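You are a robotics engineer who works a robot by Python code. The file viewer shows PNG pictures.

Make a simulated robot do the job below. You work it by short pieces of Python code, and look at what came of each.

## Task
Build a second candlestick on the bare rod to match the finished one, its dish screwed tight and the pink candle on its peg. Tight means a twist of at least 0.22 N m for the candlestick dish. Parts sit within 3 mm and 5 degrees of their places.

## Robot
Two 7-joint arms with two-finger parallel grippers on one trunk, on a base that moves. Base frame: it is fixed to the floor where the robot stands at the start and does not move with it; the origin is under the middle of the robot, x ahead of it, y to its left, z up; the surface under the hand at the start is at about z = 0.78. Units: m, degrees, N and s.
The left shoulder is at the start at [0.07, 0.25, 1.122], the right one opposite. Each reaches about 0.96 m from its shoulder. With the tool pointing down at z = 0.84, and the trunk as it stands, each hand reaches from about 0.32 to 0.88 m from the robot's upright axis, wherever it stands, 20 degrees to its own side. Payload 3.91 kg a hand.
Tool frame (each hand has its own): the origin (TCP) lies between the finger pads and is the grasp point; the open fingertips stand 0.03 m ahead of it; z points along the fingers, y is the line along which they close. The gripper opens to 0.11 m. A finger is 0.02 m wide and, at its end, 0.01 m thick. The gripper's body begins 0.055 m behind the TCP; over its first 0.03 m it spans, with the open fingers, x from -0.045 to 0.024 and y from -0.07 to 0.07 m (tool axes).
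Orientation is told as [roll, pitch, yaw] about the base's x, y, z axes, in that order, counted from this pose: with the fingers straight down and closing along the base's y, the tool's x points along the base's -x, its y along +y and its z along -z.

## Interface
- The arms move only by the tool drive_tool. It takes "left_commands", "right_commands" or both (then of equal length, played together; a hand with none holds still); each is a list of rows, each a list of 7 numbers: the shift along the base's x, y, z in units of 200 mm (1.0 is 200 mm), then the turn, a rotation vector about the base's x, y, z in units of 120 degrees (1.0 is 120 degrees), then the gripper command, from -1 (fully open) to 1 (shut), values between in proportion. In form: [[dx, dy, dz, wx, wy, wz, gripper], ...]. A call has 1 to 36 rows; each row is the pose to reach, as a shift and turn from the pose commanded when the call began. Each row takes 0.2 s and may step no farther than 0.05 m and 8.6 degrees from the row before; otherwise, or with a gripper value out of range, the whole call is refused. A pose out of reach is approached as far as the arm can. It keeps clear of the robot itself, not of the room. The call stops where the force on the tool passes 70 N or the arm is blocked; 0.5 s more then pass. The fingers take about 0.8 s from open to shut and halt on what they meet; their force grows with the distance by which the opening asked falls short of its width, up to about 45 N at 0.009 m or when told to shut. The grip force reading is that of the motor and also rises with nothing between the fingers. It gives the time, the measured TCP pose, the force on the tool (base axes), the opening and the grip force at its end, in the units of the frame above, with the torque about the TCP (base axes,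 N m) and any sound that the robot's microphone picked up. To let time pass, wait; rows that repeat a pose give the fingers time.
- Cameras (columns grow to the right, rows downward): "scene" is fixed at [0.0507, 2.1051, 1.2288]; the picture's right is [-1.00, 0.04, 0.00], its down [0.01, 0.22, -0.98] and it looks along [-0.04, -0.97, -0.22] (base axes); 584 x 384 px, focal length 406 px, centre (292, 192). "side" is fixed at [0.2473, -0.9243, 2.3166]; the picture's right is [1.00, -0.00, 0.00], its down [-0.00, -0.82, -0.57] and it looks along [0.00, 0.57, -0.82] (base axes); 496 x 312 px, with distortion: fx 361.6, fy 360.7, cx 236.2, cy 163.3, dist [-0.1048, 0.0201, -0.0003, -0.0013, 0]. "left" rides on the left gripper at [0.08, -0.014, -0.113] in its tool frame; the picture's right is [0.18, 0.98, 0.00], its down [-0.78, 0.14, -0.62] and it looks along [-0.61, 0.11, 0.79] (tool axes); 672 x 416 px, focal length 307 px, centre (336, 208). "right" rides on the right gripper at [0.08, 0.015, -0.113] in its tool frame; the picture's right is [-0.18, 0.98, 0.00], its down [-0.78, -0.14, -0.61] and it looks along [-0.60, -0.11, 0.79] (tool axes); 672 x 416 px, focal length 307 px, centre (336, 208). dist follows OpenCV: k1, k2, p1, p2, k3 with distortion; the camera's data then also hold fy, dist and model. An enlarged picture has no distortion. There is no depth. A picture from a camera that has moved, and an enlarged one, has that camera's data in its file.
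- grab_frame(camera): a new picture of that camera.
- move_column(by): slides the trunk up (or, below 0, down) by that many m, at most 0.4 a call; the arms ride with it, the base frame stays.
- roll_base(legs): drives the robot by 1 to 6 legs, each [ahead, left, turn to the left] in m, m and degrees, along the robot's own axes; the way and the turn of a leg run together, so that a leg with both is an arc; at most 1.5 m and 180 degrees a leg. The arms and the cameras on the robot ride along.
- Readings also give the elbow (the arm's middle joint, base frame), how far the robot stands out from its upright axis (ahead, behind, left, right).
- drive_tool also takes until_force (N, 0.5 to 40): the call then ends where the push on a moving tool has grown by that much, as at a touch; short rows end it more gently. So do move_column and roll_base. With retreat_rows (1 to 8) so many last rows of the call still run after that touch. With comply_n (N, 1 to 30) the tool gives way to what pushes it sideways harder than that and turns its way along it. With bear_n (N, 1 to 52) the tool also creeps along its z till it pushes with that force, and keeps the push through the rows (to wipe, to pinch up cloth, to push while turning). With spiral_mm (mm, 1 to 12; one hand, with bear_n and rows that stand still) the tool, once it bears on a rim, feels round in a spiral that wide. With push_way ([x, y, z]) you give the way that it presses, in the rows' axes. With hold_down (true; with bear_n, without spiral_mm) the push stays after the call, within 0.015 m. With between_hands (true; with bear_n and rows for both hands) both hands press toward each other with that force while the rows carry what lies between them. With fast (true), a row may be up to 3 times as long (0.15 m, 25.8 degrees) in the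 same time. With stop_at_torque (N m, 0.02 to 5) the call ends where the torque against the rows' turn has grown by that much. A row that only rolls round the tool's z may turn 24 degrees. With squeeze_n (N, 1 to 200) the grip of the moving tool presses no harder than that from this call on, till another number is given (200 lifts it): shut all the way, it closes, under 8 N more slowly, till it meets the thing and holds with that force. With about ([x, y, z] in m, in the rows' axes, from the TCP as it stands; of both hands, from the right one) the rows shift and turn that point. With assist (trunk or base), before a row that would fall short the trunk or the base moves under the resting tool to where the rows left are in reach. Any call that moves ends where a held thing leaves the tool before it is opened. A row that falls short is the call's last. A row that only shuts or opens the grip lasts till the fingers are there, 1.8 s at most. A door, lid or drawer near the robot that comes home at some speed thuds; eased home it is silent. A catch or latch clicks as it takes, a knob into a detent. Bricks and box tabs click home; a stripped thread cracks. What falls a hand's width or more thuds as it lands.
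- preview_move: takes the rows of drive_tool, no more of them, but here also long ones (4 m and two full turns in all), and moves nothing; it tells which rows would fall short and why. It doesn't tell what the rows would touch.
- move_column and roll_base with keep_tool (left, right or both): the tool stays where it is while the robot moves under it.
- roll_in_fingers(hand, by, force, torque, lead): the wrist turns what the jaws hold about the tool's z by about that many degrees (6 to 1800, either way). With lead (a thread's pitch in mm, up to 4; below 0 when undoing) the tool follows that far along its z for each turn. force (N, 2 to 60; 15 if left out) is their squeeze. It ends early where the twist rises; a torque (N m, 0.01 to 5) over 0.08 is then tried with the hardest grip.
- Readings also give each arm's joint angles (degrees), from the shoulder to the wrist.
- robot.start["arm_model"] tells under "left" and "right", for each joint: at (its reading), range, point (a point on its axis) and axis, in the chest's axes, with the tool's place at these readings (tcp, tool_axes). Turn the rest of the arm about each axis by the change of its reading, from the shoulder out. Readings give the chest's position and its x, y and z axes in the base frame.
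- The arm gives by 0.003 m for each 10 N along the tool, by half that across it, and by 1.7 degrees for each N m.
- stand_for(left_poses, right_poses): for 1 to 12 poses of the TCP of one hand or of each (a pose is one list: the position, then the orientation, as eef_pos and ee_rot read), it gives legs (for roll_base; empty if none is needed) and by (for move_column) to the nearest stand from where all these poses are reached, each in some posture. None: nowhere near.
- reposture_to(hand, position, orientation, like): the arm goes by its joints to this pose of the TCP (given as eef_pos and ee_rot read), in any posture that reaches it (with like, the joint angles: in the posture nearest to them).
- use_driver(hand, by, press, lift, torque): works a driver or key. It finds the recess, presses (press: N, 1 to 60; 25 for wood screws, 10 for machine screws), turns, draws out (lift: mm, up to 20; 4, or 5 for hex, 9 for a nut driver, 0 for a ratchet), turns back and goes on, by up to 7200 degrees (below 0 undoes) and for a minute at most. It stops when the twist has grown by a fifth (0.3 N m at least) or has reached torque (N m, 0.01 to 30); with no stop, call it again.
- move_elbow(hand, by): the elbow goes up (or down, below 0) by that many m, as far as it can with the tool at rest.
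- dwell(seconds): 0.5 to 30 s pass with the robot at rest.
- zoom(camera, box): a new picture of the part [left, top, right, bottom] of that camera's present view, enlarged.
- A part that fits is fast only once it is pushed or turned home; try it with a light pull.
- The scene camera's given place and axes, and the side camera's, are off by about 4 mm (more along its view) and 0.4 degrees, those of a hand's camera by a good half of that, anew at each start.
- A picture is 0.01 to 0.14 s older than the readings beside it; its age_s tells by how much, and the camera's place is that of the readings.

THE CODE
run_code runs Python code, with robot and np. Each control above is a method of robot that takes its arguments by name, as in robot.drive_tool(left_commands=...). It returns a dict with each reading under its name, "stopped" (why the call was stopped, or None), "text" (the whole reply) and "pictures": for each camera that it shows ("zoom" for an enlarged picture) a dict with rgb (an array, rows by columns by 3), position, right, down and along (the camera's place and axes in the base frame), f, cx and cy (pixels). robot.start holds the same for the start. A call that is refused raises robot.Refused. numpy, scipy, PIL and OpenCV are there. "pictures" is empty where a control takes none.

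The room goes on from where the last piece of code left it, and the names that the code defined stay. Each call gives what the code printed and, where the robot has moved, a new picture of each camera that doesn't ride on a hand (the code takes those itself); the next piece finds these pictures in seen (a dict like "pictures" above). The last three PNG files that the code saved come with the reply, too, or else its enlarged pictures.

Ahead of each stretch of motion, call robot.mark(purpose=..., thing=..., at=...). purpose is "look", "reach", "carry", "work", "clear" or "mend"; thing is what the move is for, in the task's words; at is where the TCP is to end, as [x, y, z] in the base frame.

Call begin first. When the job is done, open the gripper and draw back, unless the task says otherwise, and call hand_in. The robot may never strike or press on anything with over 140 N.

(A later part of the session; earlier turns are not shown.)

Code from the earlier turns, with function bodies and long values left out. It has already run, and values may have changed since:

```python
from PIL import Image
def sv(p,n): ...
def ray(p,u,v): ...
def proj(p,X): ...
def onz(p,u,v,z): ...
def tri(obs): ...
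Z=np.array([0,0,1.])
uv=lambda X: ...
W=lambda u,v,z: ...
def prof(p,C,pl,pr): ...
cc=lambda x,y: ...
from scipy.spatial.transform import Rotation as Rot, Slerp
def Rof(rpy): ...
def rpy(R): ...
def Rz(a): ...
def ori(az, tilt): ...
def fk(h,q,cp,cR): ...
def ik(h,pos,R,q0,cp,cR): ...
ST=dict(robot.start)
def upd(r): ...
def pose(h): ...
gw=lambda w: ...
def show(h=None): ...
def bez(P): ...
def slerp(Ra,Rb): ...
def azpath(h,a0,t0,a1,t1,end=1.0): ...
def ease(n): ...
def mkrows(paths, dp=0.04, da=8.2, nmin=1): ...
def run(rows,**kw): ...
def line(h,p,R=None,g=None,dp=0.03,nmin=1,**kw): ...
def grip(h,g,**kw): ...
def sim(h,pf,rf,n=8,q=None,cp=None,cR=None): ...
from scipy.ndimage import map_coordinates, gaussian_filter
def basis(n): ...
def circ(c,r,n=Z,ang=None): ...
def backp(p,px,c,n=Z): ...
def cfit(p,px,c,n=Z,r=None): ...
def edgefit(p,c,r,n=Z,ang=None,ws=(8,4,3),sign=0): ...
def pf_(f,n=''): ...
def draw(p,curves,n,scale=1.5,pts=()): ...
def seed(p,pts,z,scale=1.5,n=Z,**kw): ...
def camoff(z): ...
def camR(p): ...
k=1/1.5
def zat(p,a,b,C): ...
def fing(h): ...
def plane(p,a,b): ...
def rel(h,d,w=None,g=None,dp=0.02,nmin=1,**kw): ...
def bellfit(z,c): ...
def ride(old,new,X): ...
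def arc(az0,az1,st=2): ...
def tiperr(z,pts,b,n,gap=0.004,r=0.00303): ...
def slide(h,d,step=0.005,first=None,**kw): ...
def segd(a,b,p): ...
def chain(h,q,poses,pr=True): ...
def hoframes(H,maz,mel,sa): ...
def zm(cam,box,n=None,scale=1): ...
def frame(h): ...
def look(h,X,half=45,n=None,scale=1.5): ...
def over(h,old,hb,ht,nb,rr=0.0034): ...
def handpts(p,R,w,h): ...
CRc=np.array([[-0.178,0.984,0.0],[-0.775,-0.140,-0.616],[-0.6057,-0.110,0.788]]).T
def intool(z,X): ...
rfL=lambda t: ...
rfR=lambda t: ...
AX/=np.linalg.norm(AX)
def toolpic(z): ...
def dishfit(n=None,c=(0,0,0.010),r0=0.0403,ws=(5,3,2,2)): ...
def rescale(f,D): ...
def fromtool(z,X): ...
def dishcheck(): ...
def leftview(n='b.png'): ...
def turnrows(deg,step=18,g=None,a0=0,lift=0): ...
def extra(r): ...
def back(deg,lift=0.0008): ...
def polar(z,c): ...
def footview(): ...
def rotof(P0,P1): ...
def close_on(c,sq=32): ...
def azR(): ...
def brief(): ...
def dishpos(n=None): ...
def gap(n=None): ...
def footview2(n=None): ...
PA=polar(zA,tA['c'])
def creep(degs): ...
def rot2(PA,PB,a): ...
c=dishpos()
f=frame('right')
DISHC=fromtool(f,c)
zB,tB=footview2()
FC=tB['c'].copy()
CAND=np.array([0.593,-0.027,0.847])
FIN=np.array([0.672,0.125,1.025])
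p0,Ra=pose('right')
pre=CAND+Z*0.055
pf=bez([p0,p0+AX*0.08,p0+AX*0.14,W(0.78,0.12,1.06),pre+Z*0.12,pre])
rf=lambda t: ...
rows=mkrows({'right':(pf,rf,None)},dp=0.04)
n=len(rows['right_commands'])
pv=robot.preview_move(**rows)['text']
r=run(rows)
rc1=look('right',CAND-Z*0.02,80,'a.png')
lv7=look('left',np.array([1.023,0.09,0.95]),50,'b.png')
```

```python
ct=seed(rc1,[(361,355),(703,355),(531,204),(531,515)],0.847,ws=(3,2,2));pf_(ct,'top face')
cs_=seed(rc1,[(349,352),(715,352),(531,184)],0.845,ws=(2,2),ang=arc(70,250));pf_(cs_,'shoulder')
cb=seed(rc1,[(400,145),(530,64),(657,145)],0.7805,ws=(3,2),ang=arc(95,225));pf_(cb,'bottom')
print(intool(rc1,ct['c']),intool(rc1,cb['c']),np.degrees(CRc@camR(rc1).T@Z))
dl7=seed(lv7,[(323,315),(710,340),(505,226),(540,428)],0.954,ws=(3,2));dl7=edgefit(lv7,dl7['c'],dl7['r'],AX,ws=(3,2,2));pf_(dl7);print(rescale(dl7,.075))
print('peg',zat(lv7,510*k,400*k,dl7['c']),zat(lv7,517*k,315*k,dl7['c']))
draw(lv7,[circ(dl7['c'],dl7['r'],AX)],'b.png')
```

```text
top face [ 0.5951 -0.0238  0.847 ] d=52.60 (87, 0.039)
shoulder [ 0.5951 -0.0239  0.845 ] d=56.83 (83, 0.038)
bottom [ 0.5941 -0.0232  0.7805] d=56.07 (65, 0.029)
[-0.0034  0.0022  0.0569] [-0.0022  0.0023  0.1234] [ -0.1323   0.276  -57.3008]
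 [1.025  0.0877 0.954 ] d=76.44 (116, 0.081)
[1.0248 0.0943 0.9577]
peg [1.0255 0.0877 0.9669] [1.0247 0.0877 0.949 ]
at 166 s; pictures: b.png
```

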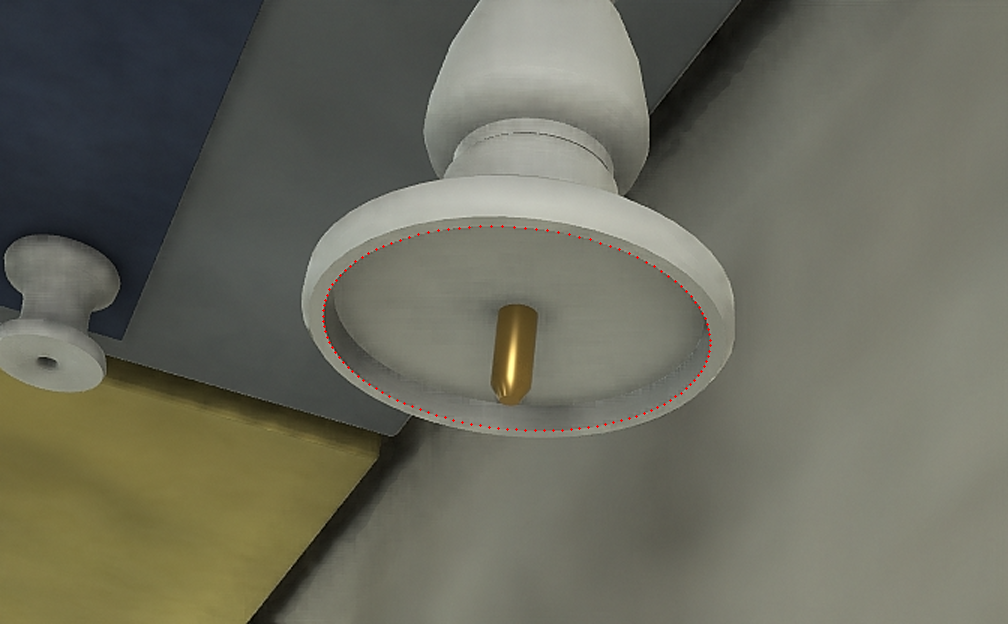

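```python
p,R=pose('right')
r=rel('right',R@np.array([-0.0022,0.0025,0.0605]),dp=0.02);show('right')
def candfit(c0,n=None,ws=(7,4,2,2)):
    z=zm('right',[170,85,500,295]);t=toolpic(z)
    b=edgefit(t,np.array(c0)+[0,0,0.0688],0.028,ang=arc(-55,75),ws=ws);pf_(b,'bottom');cbb=rescale(b,.056)
    a=edgefit(t,cbb-[0,0,0.0688],0.026,ws=(3,2,2));pf_(a,'top');print(cbb,rescale(a,.052))
    if n: draw(t,[circ(b['c'],b['r']),circ(a['c'],a['r'])],n)
    return z,a,b
zc2,ca2,cb2=candfit([0,0,-0.006],'a.png')
if abs(cb2['c'][1])<0.004 and not r['stopped']:
    r=grip('right',1,squeeze_n=28);show('right')
    zc3,ca3,cb3=candfit([cb2['c'][0],0,-0.006],'b.png')
    print(np.degrees(CRc@camR(zc2).T@Z),np.degrees(CRc@camR(zc3).T@Z))
```

```text
right [ 0.596  -0.0221  0.843 ] uv [0.577  0.1511 0.843 ] [0.3, -0.2, -10.1] F [-0.9, 0.2, 0.2] T [-0.04, 0.0, -0.03] w 0.0812 0.1 
  q [49.7, 57.2, -122.0, 118.9, -154.0, 53.8, -94.5] elbow uv [ 0.5744 -0.1415  1.2669]
stopped None t 167.7 chest [0.4481, 0.3206, 1.4236]
bottom [ 0.0012 -0.0009  0.0628] d=55.98 (65, 0.028)
top [ 0.0012 -0.0008 -0.0059] d=51.80 (88, 0.06)
[ 0.0012 -0.0009  0.0629] [ 0.0009 -0.0009 -0.0055]
right [ 0.5953 -0.0244  0.8432] uv [0.5769 0.1487 0.8432] [0.2, 0.0, -10.2] F [0.5, 0.8, 0.2] T [0.0, -0.03, 0.01] w 0.0554 19.7 
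  q [49.8, 57.2, -122.0, 118.8, -153.6, 53.5, -94.8] elbow uv [ 0.5744 -0.1415  1.2669]
stopped None t 168.8 chest [0.4482, 0.3205, 1.4236]
bottom [ 0.0012 -0.0005  0.0628] d=56.11 (65, 0.03)
top [ 0.0014 -0.0004 -0.0064] d=51.94 (96, 0.069)
[ 0.0013 -0.0005  0.0624] [ 0.0014 -0.0004 -0.0062]
[ -0.0692   0.334  -57.3097] [  0.1237   0.3282 -57.3002]
at 169 s; pictures: scene, side, a.png, b.png
```

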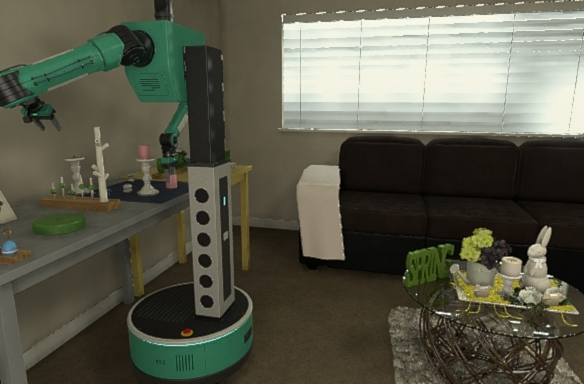

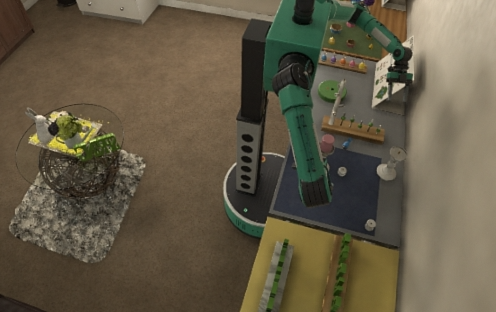

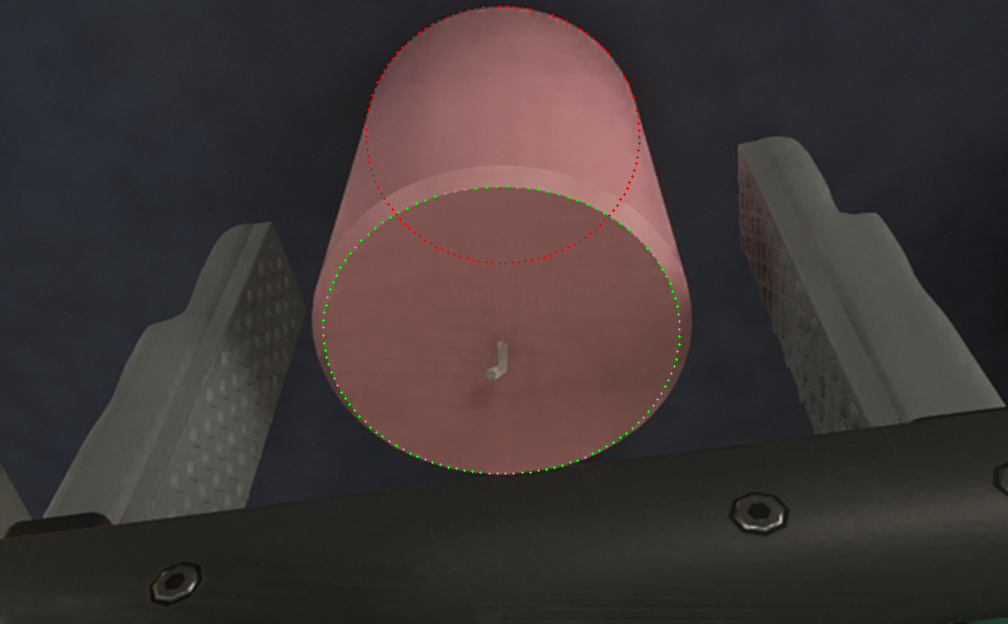

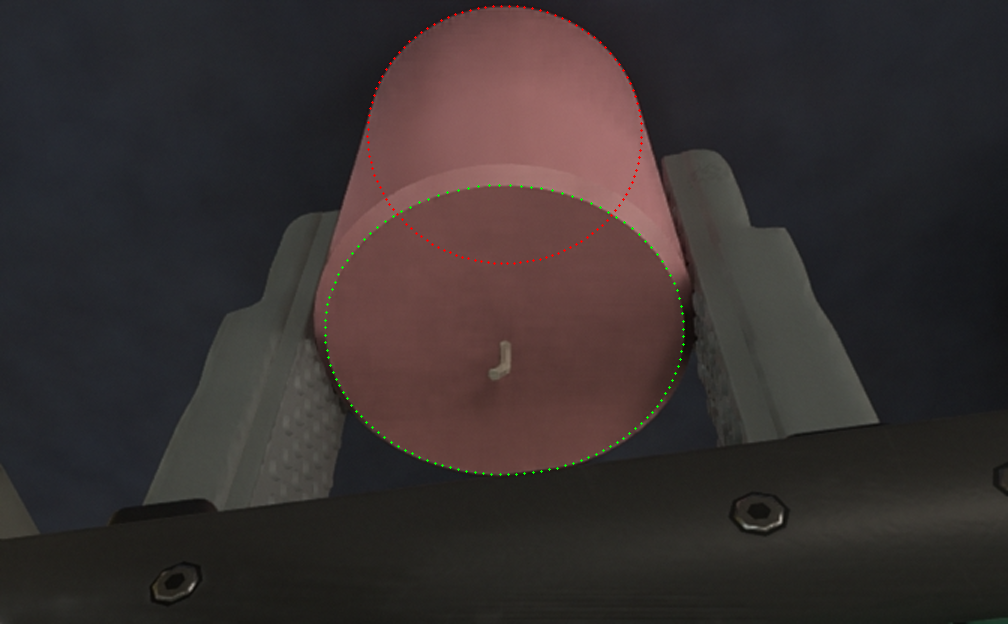

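```python
PEG=np.array([1.0243,0.0898,0.968]);CB=np.array([0.0012,-0.0005,0.0627]);cn=np.array([0,np.radians(0.15),-1.])
p0,Ra=pose('right');Rt=Rz(15)@Ra;Rt=Rot.from_rotvec(np.cross(Rt@cn,AX)).as_matrix()@Rt
tg=PEG+AX*0.008-Rt@CB
pf=bez([p0,p0+Z*0.13,W(0.76,0.12,1.08),tg+Z*0.06,tg]);rf=slerp(Ra,Rt)
mn=9
for t in np.linspace(0,1,21):
    pts=handpts(pf(t),rf(t),0.056,'right');mn=min(mn,np.hypot(np.maximum(0,np.linalg.norm(pts[:,:2]-FIN[:2],axis=1)-.043),np.maximum(0,pts[:,2]-1.03)).min())
print(mn,[(round(float(np.linalg.norm((pf(t)-PEG)[:2])),3),round(float(pf(t)[2]-0.0627-0.968),3)) for t in np.linspace(0.5,1,6)])
rows=mkrows({'right':(pf,rf,None)},dp=0.035);pv=robot.preview_move(**rows)['text'];print(pv)
if pv=='every row is in reach' and mn>0.035:
    robot.mark(purpose='carry',thing='pink candle',at=list(map(float,tg-AX*0.026)))
    r=run(rows);show('right')
    zc4,ca4,cb4=candfit([0.0012,-0.0005,-0.006],ws=(3,2,2))
    rp1=look('right',PEG-Z*0.014,70,'a.png')
    lv8=look('left',PEG+Z*0.02,62,'b.png')
    sc=look('scene',PEG,24,'c.png',2)
```

```text
0.047670103723167406 [(0.256, 0.01), (0.188, 0.028), (0.12, 0.037), (0.059, 0.037), (0.015, 0.027), (0.003, 0.008)]
every row is in reach
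right [1.0295 0.0899 1.0374] uv [0.9596 0.3836 1.0374] [0.3, 1.2, 5.2] F [-0.4, 0.6, -0.9] T [0.0, -0.02, 0.01] w 0.0556 26.3 
  q [79.5, 18.5, -103.7, 79.2, -96.1, 72.2, -138.9] elbow uv [0.7826 0.0791 1.3499]
stopped None t 174.3 chest [0.4517, 0.321, 1.4238]
bottom [ 0.0012 -0.0005  0.0628] d=56.10 (65, 0.03)
top [ 0.0015 -0.0004 -0.0063] d=51.84 (102, 0.045)
[ 0.0013 -0.0005  0.0625] [ 0.0013 -0.0004 -0.006 ]
at 174 s; pictures: scene, side, a.png, b.png, c.png
```

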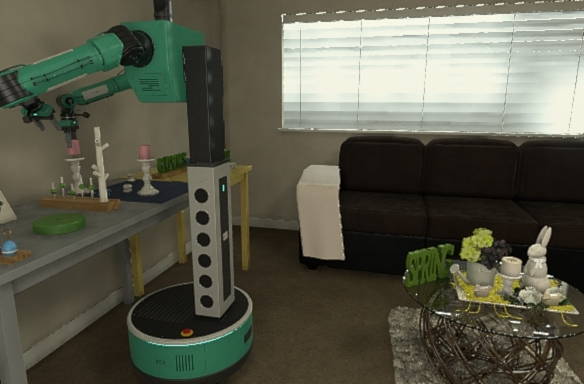

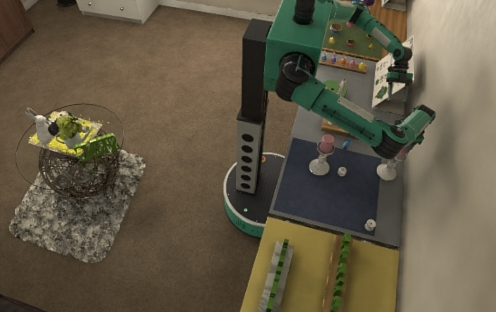

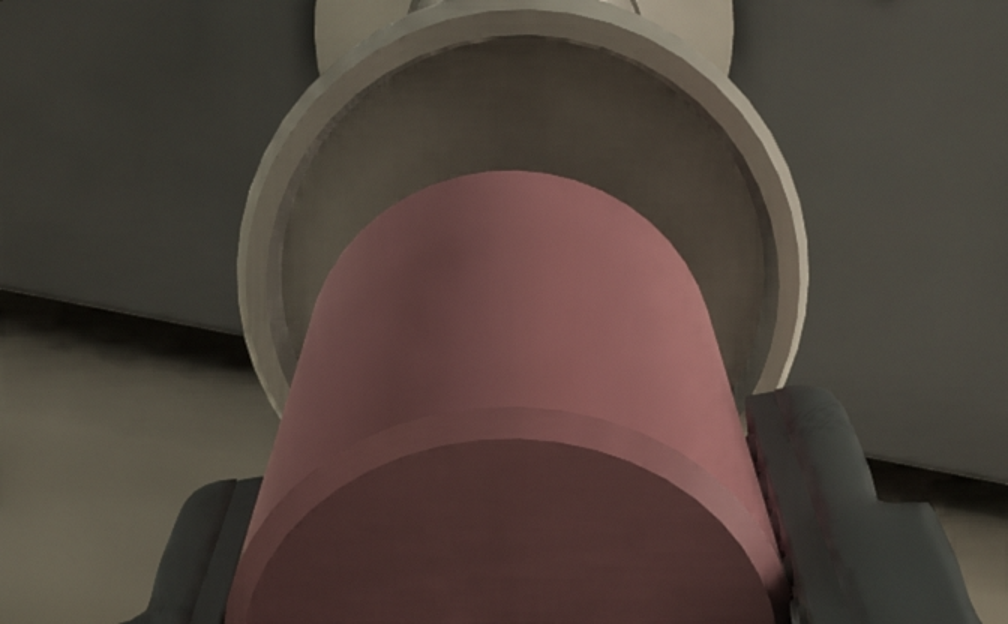

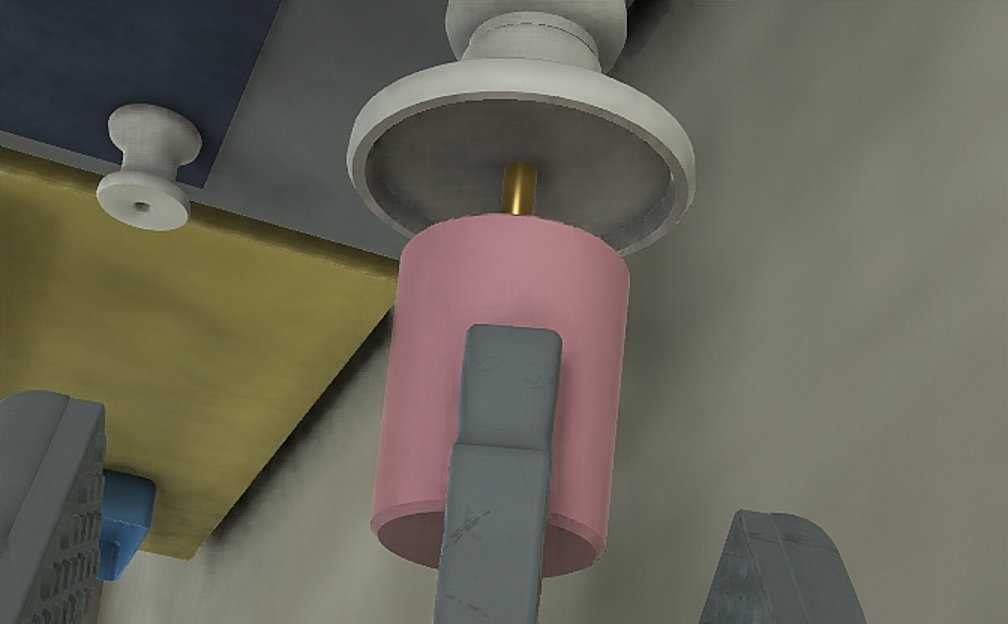

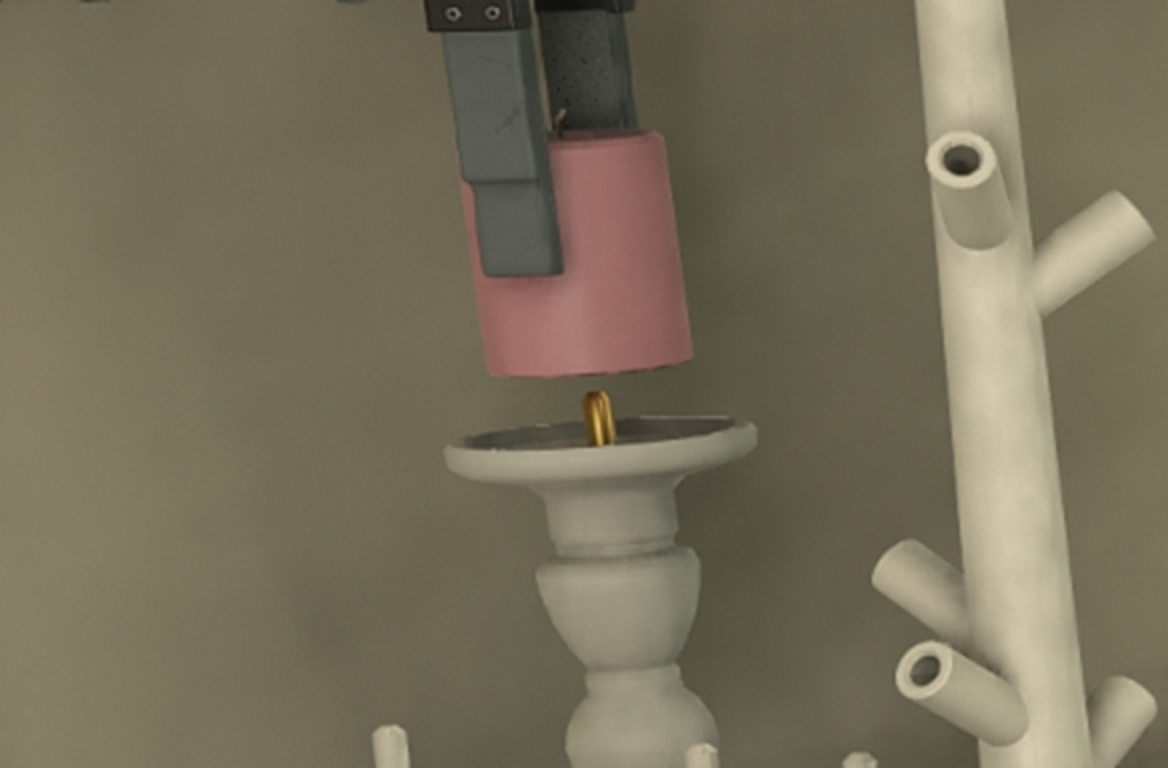

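```python
dr=seed(rp1,[(267,275),(779,275),(523,35)],0.954,ws=(3,2),ang=arc(70,290));dr=edgefit(rp1,dr['c'],dr['r'],AX,arc(70,290),ws=(2,2));pf_(dr,'dish R')
def canderr(rp,lv,d0,gapz):
    dr=edgefit(rp,d0,0.0375,AX,arc(70,290),ws=(4,2,2));pf_(dr,'dish R')
    cbw=fromtool(rp,CB);nR=np.cross(AX,cbw-rp['position']);nR/=np.linalg.norm(nR);eR=nR@(dr['c']-cbw)
    dd=rescale(dr,.075);print('right alone',(dd+AX*(cbw[2]-dd[2])-cbw)*1000,'height',cbw[2]-dd[2],'axis',np.degrees(camR(rp)@CRc.T@cn))
    dl=edgefit(lv,ride(lv7,lv,dl7['c']),dl7['r'],AX,arc(-30,210),ws=(3,2,2));pf_(dl,'dish L')
    nL=np.cross(AX,dl['c']-lv['position']);nL/=np.linalg.norm(nL)
    pk=dict(lv);I=lv['rgb'].astype(float);pk['rgb']=np.repeat((I[...,0]-I[...,1])[...,None],3,2);G=gaussian_filter(pk['rgb'][...,0],0.7);o=[]
    for h in(0.01,0.03,0.05):
        t=np.arange(-0.036,0.036,0.00005);P=proj(lv,dl['c']+AX*(gapz+h)+np.outer(t,nL));v=map_coordinates(G,[P[:,1]-.5,P[:,0]-.5],order=1);D=np.gradient(v)
        o.append((t[:300][D[:300].argmax()]+t[-300:][D[-300:].argmin()])/2)
    print('left offsets',np.array(o)*1000,'eR',eR*1000)
    e=np.linalg.solve(np.array([nL,nR,AX]),[-o[0],eR,0]);print('err',e*1000);return e,dr['c']
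e,dcR=canderr(rp1,lv8,dr['c'],0.021)
```

```text
dish R [1.0244 0.092  0.954 ] d=75.55 (102, 0.047)
dish R [1.0244 0.092  0.954 ] d=75.55 (102, 0.047)
right alone [-1.7267  1.9725 -0.0069] height 0.019089660022467814 axis [ 1.3092 -0.0896 57.2963]
dish L [1.0233 0.0881 0.9539] d=76.36 (113, 0.088)
left offsets [1.    0.825 0.7  ] eR 1.8017649255659811
err [-1.0882  1.9209  0.0402]
at 174 s; pictures: none, as the robot has not moved
```

```python
zst=ST['right_eef_pos'][2]
r=slide('right',-AX*0.030,step=0.002,first=e*0.9,until_force=5);show('right');extra(r)
rp2=look('right',PEG-Z*0.014,78,'a.png');lv9=look('left',PEG+Z*0.02,62,'b.png');sc=look('scene',PEG,24,'c.png',2)
e,dcR=canderr(rp2,lv9,dcR,0.021-(zst-ST['right_eef_pos'][2]))
```

```text
right [1.0265 0.0924 1.0116] uv [0.956  0.3851 1.0116] [0.4, 1.3, 5.0] F [1.4, 0.1, -1.7] T [0.01, -0.06, 0.0] w 0.0556 25.8 
  q [77.5, 17.9, -104.4, 77.8, -97.5, 70.4, -139.0] elbow uv [0.7807 0.0849 1.3332]
stopped stopped in row 15 (right hand): the force on the tool changed by as much as was asked; the commanded pose now lies on the row's line, as far along as the tool got t 177.8 chest [0.4513, 0.3214, 1.4236]
["right joints allow a turn about the tool's z of: [340.0, -30.0]", "stopped in row 15 (right hand): the force on the tool changed by as much as was asked; the commanded pose now lies on the row's line, as far along as the tool got"]
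dish R [1.0237 0.0915 0.954 ] d=75.38 (95, 0.063)
right alone [-0.2608  0.2771  0.0019] height -0.005165125804234005 axis [ 1.2368 -0.1234 57.292 ]
dish L [1.0229 0.0876 0.9538] d=76.50 (113, 0.085)
left offsets [-0.525 -0.6   -0.675] eR 0.2510363554334314
err [ 0.5166  0.2007 -0.0123]
at 178 s; pictures: scene, side, a.png, b.png, c.png
```

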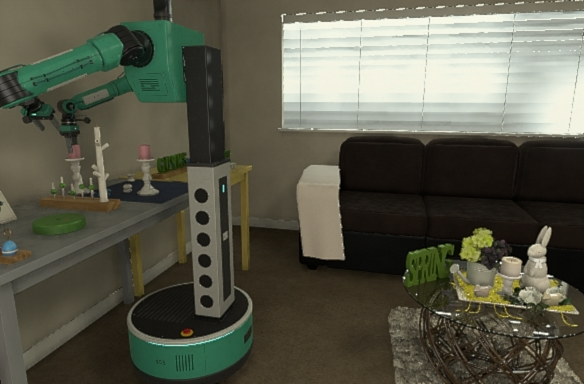

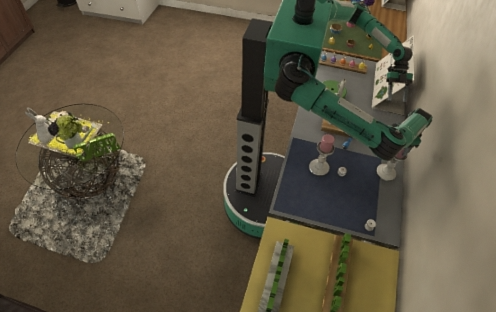

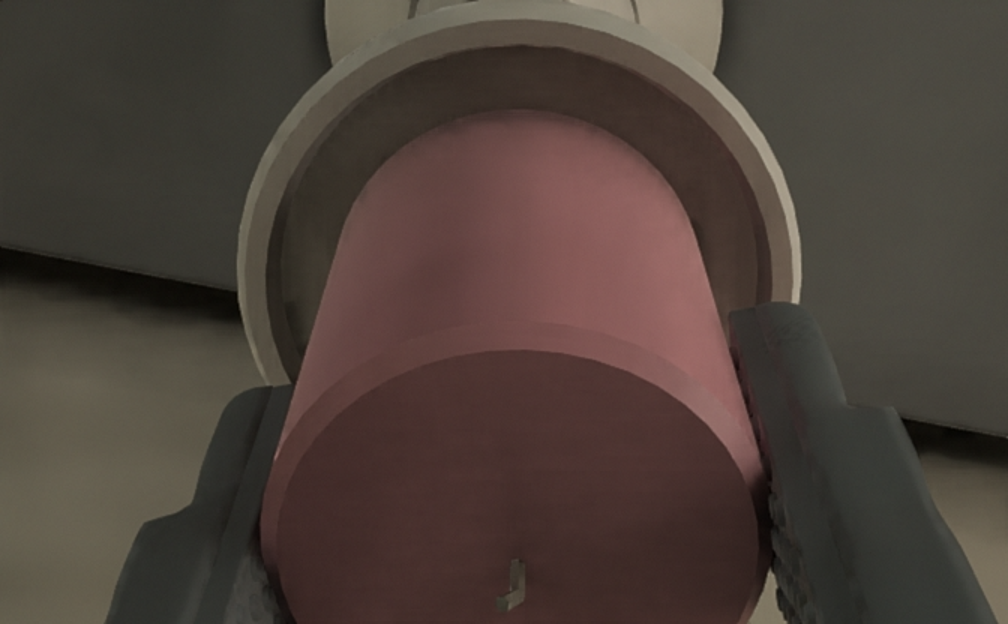

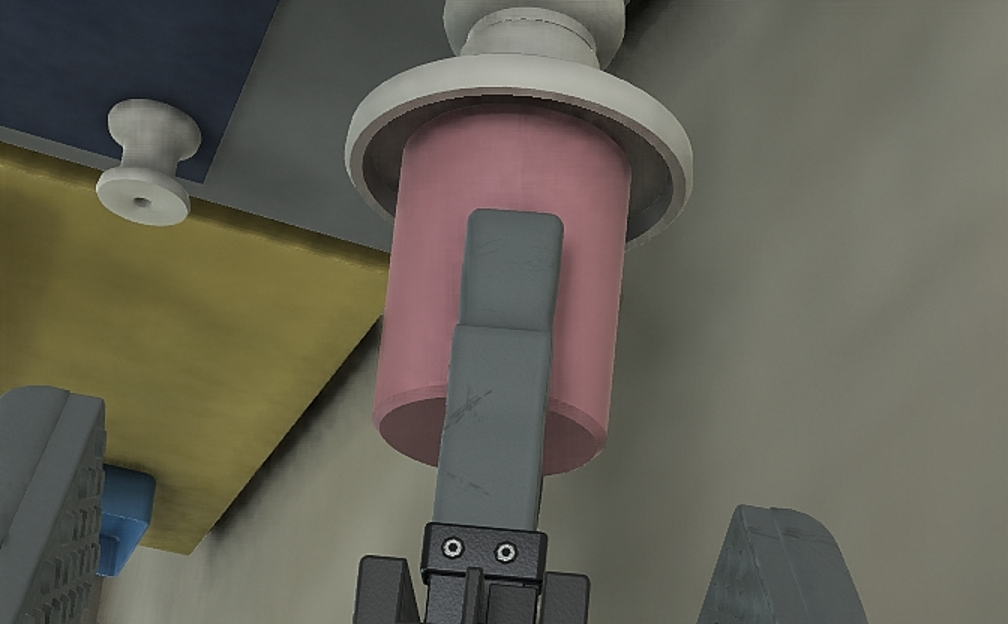

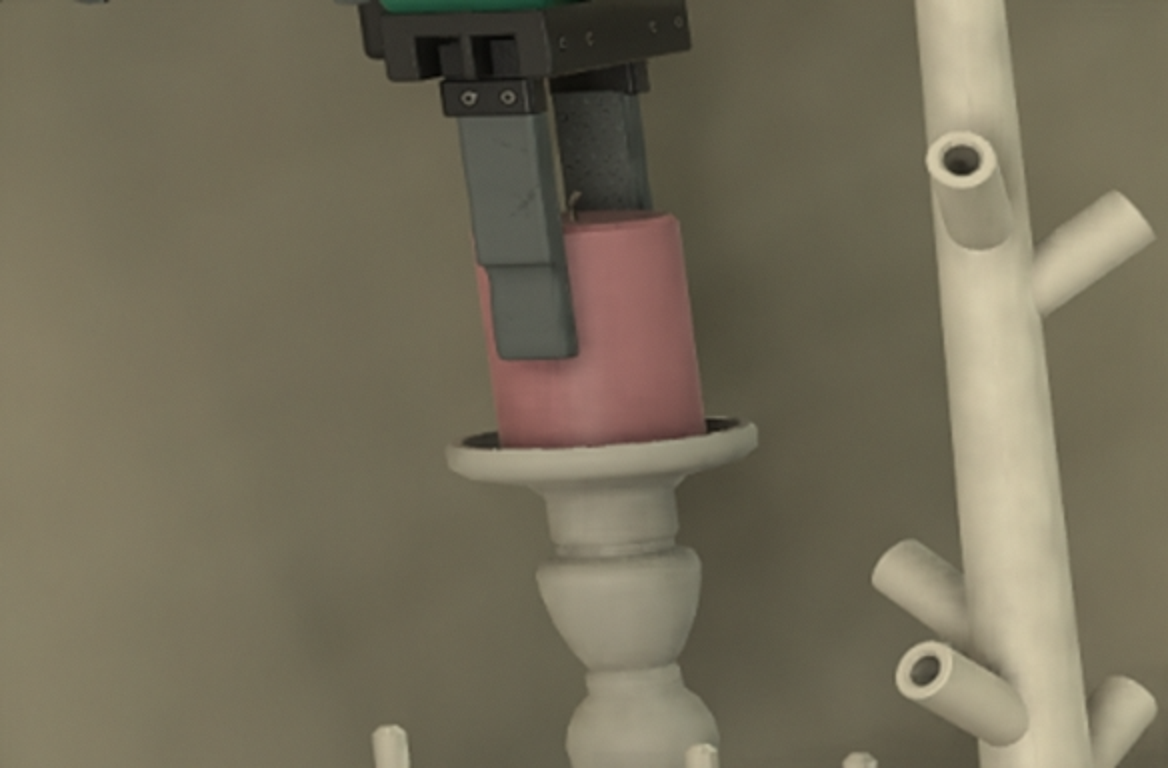

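```python
robot.mark(purpose='work',thing='pink candle',at=list(map(float,pose('right')[0])))
r=slide('right',-AX*0.007,step=0.0014,until_force=13);show('right');extra(r)
rp3=look('right',PEG-Z*0.014,78,'a.png');lv10=look('left',PEG+Z*0.02,62,'b.png')
zc5,ca5,cb5=candfit([0.0012,-0.0005,-0.006],ws=(3,2,2))
e,dcR=canderr(rp3,lv10,dcR,-0.005)
```

```text
right [1.0274 0.0935 1.0126] uv [0.9565 0.3865 1.0126] [0.5, 1.4, 5.0] F [-0.8, -1.4, 0.7] T [-0.02, 0.02, 0.04] w 0.0556 26.1 
  q [77.4, 17.6, -104.3, 77.2, -97.1, 70.6, -139.5] elbow uv [0.7823 0.0874 1.337 ]
stopped stopped in row 5 (right hand): the force on the tool changed by as much as was asked; the commanded pose now lies on the row's line, as far along as the tool got t 179.6 chest [0.4512, 0.3208, 1.423]
["right joints allow a turn about the tool's z of: [340.0, -30.0]", "stopped in row 5 (right hand): the force on the tool changed by as much as was asked; the commanded pose now lies on the row's line, as far along as the tool got"]
bottom [ 0.001  -0.0005  0.0628] d=56.24 (65, 0.037)
top [ 0.0018 -0.0003 -0.0067] d=51.64 (104, 0.049)
[ 0.0014 -0.0004  0.0621] [ 0.0013 -0.0004 -0.006 ]
dish R [1.0237 0.0923 0.954 ] d=75.38 (94, 0.055)
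right alone [-0.5833 -0.2421  0.002 ] height -0.0054571935734576416 axis [ 1.5142 -0.2072 57.2866]
dish L [1.0233 0.0886 0.9541] d=76.32 (109, 0.088)
left offsets [-0.025 -0.1   -0.05 ] eR -0.2987958659532594
err [ 0.039  -0.304  -0.0029]
at 180 s; pictures: scene, side, a.png, b.png
```

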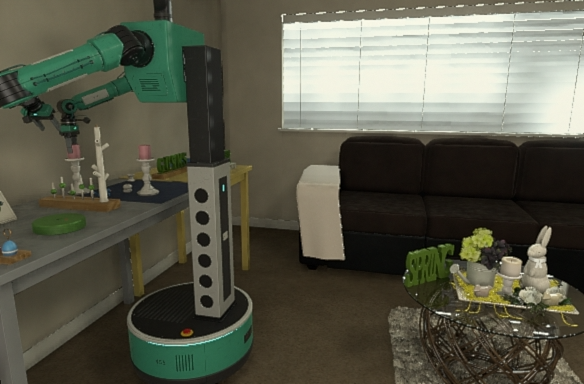

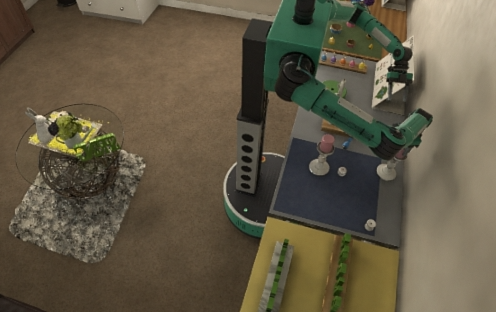

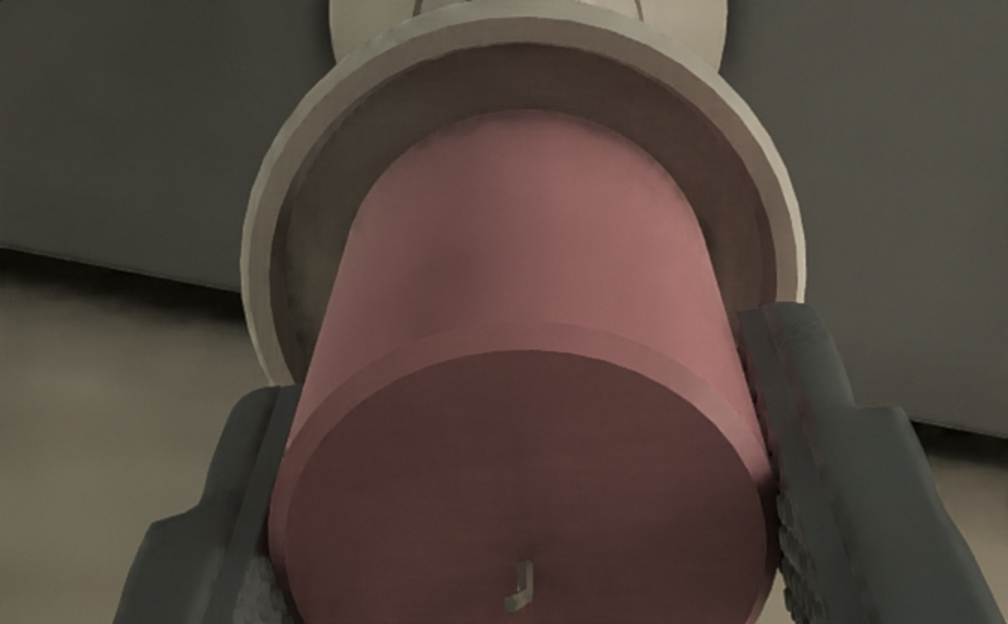

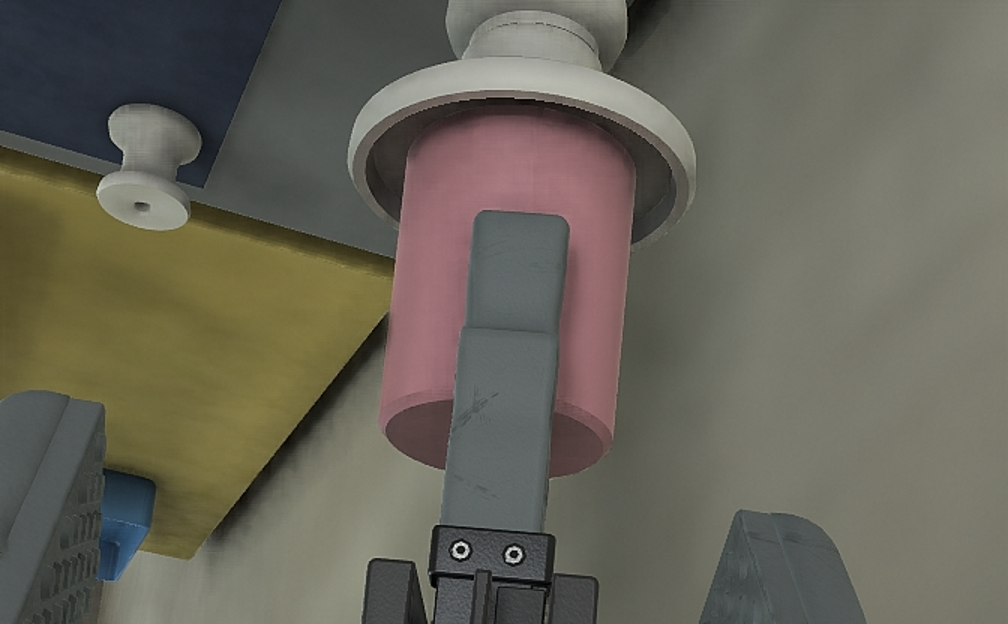

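```python
end=W(0.86,0.22,1.16)
robot.mark(purpose='clear',thing='pink candle',at=list(map(float,end)))
r=grip('right',gw(0.085))
p0,Ra=pose('right')
r=run(mkrows({'right':(bez([p0,p0+AX*0.09,p0+AX*0.14,end]),slerp(Ra,Ra),-1)},dp=0.035));show();extra(r)
fa_=zm('scene',[55,135,185,215],'a.png',2)
fb_=zm('side',[285,120,415,245],'b.png',2)
n1=look('scene',np.array([1.022,0.09,0.905]),32);n2=look('scene',np.array([0.675,0.122,0.905]),32)
Image.fromarray(np.concatenate([n1['rgb'][:,160:424],n2['rgb'][:,160:424]],1)).resize((1056,768),Image.BICUBIC).save('c.png')
```

```text
left [1.0129 0.3099 1.1286] uv [0.8801 0.5894 1.1286] [0.1, -44.3, -94.8] F [-0.6, -0.4, -1.1] T [-0.02, 0.0, -0.03] w 0.0618 0.0 
  q [49.4, 52.9, -62.2, 110.6, 89.1, -53.4, -34.2] elbow uv [0.6012 0.9948 1.2603]
right [ 0.8854 -0.0378  1.1597] uv [0.8585 0.2197 1.1597] [0.4, 1.5, 5.1] F [0.3, 0.4, 0.3] T [0.03, 0.0, -0.03] w 0.1095 0.0 
  q [91.0, 48.4, -102.1, 112.7, -92.7, 80.1, -137.3] elbow uv [ 0.6848 -0.0986  1.4211]
stopped None t 184.2 chest [0.4501, 0.3204, 1.4211]
["right joints allow a turn about the tool's z of: [310.0, -30.0]"]
at 184 s; pictures: scene, side, a.png, b.png, c.png
```

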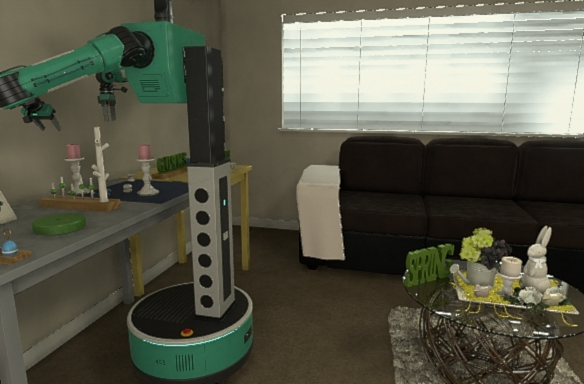

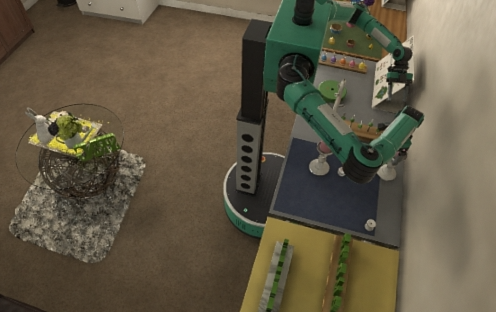

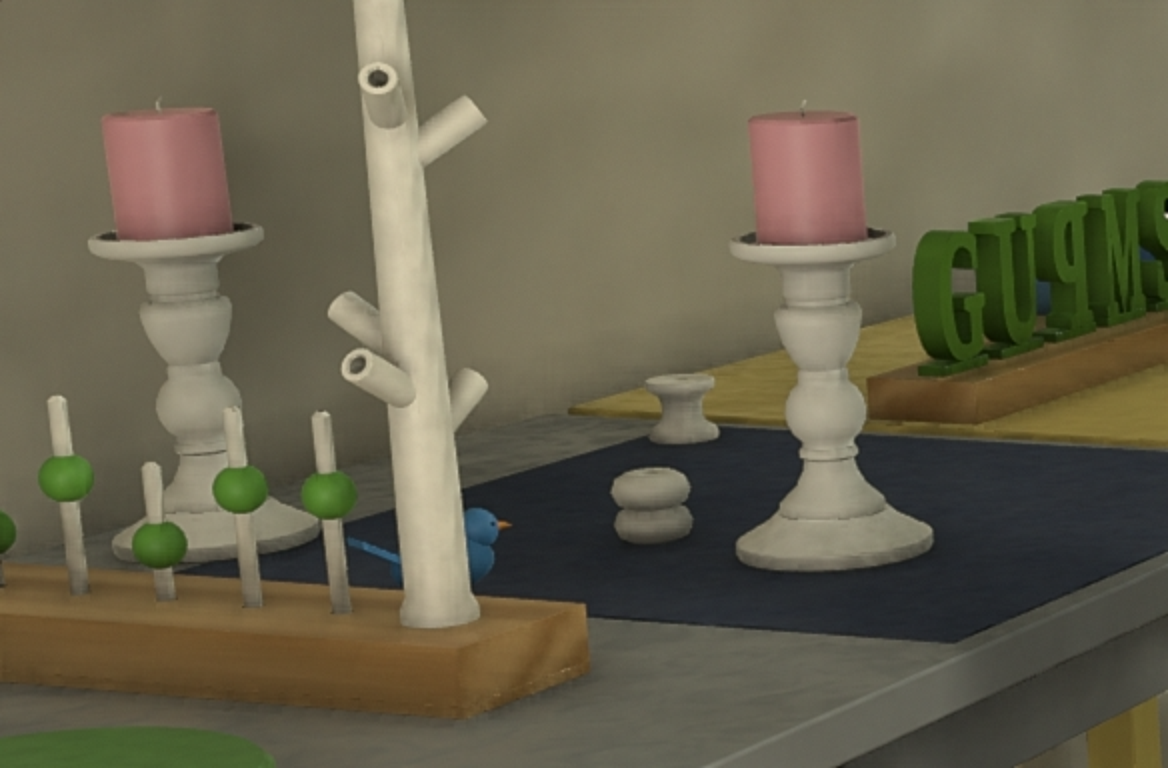

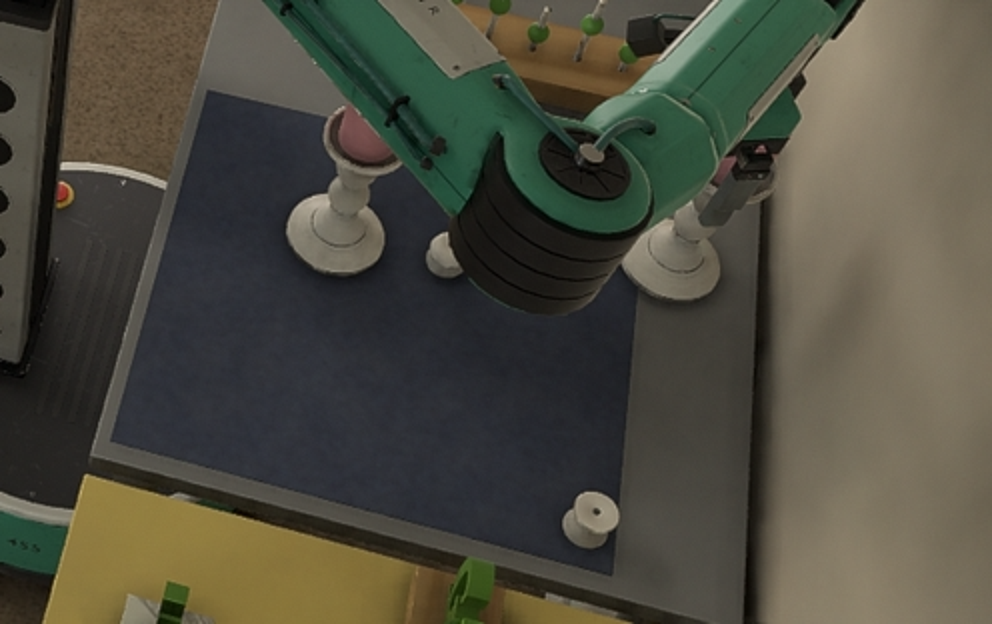

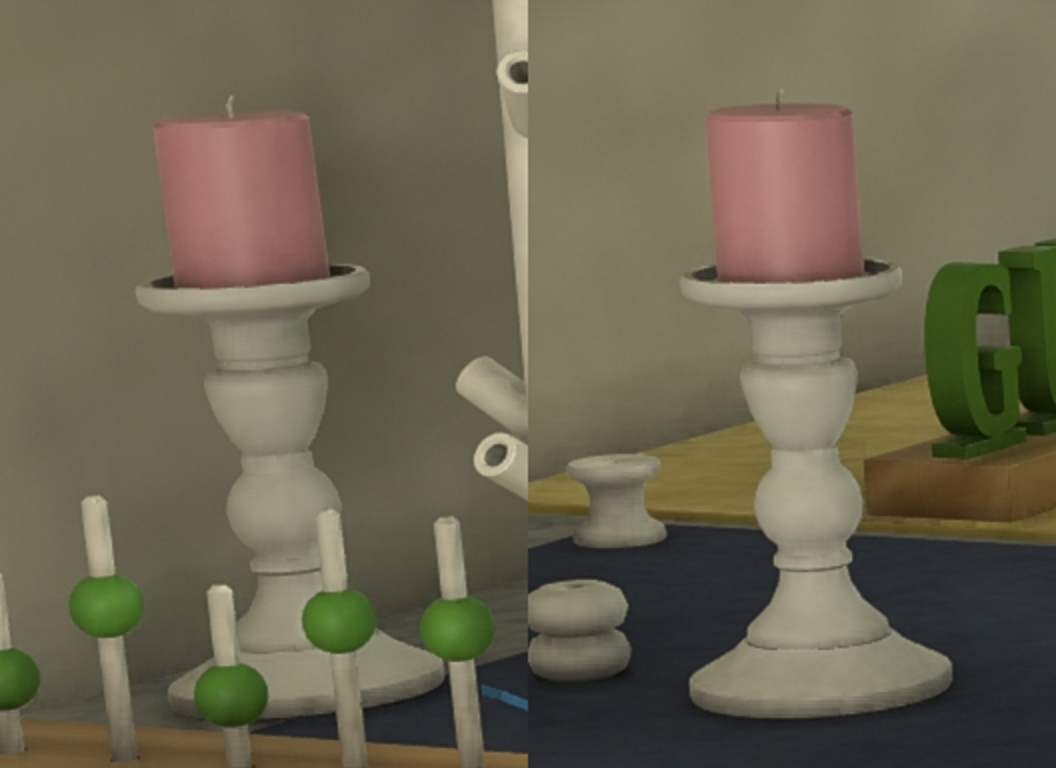

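Request:
hand_in()

```text
Handed in.
```

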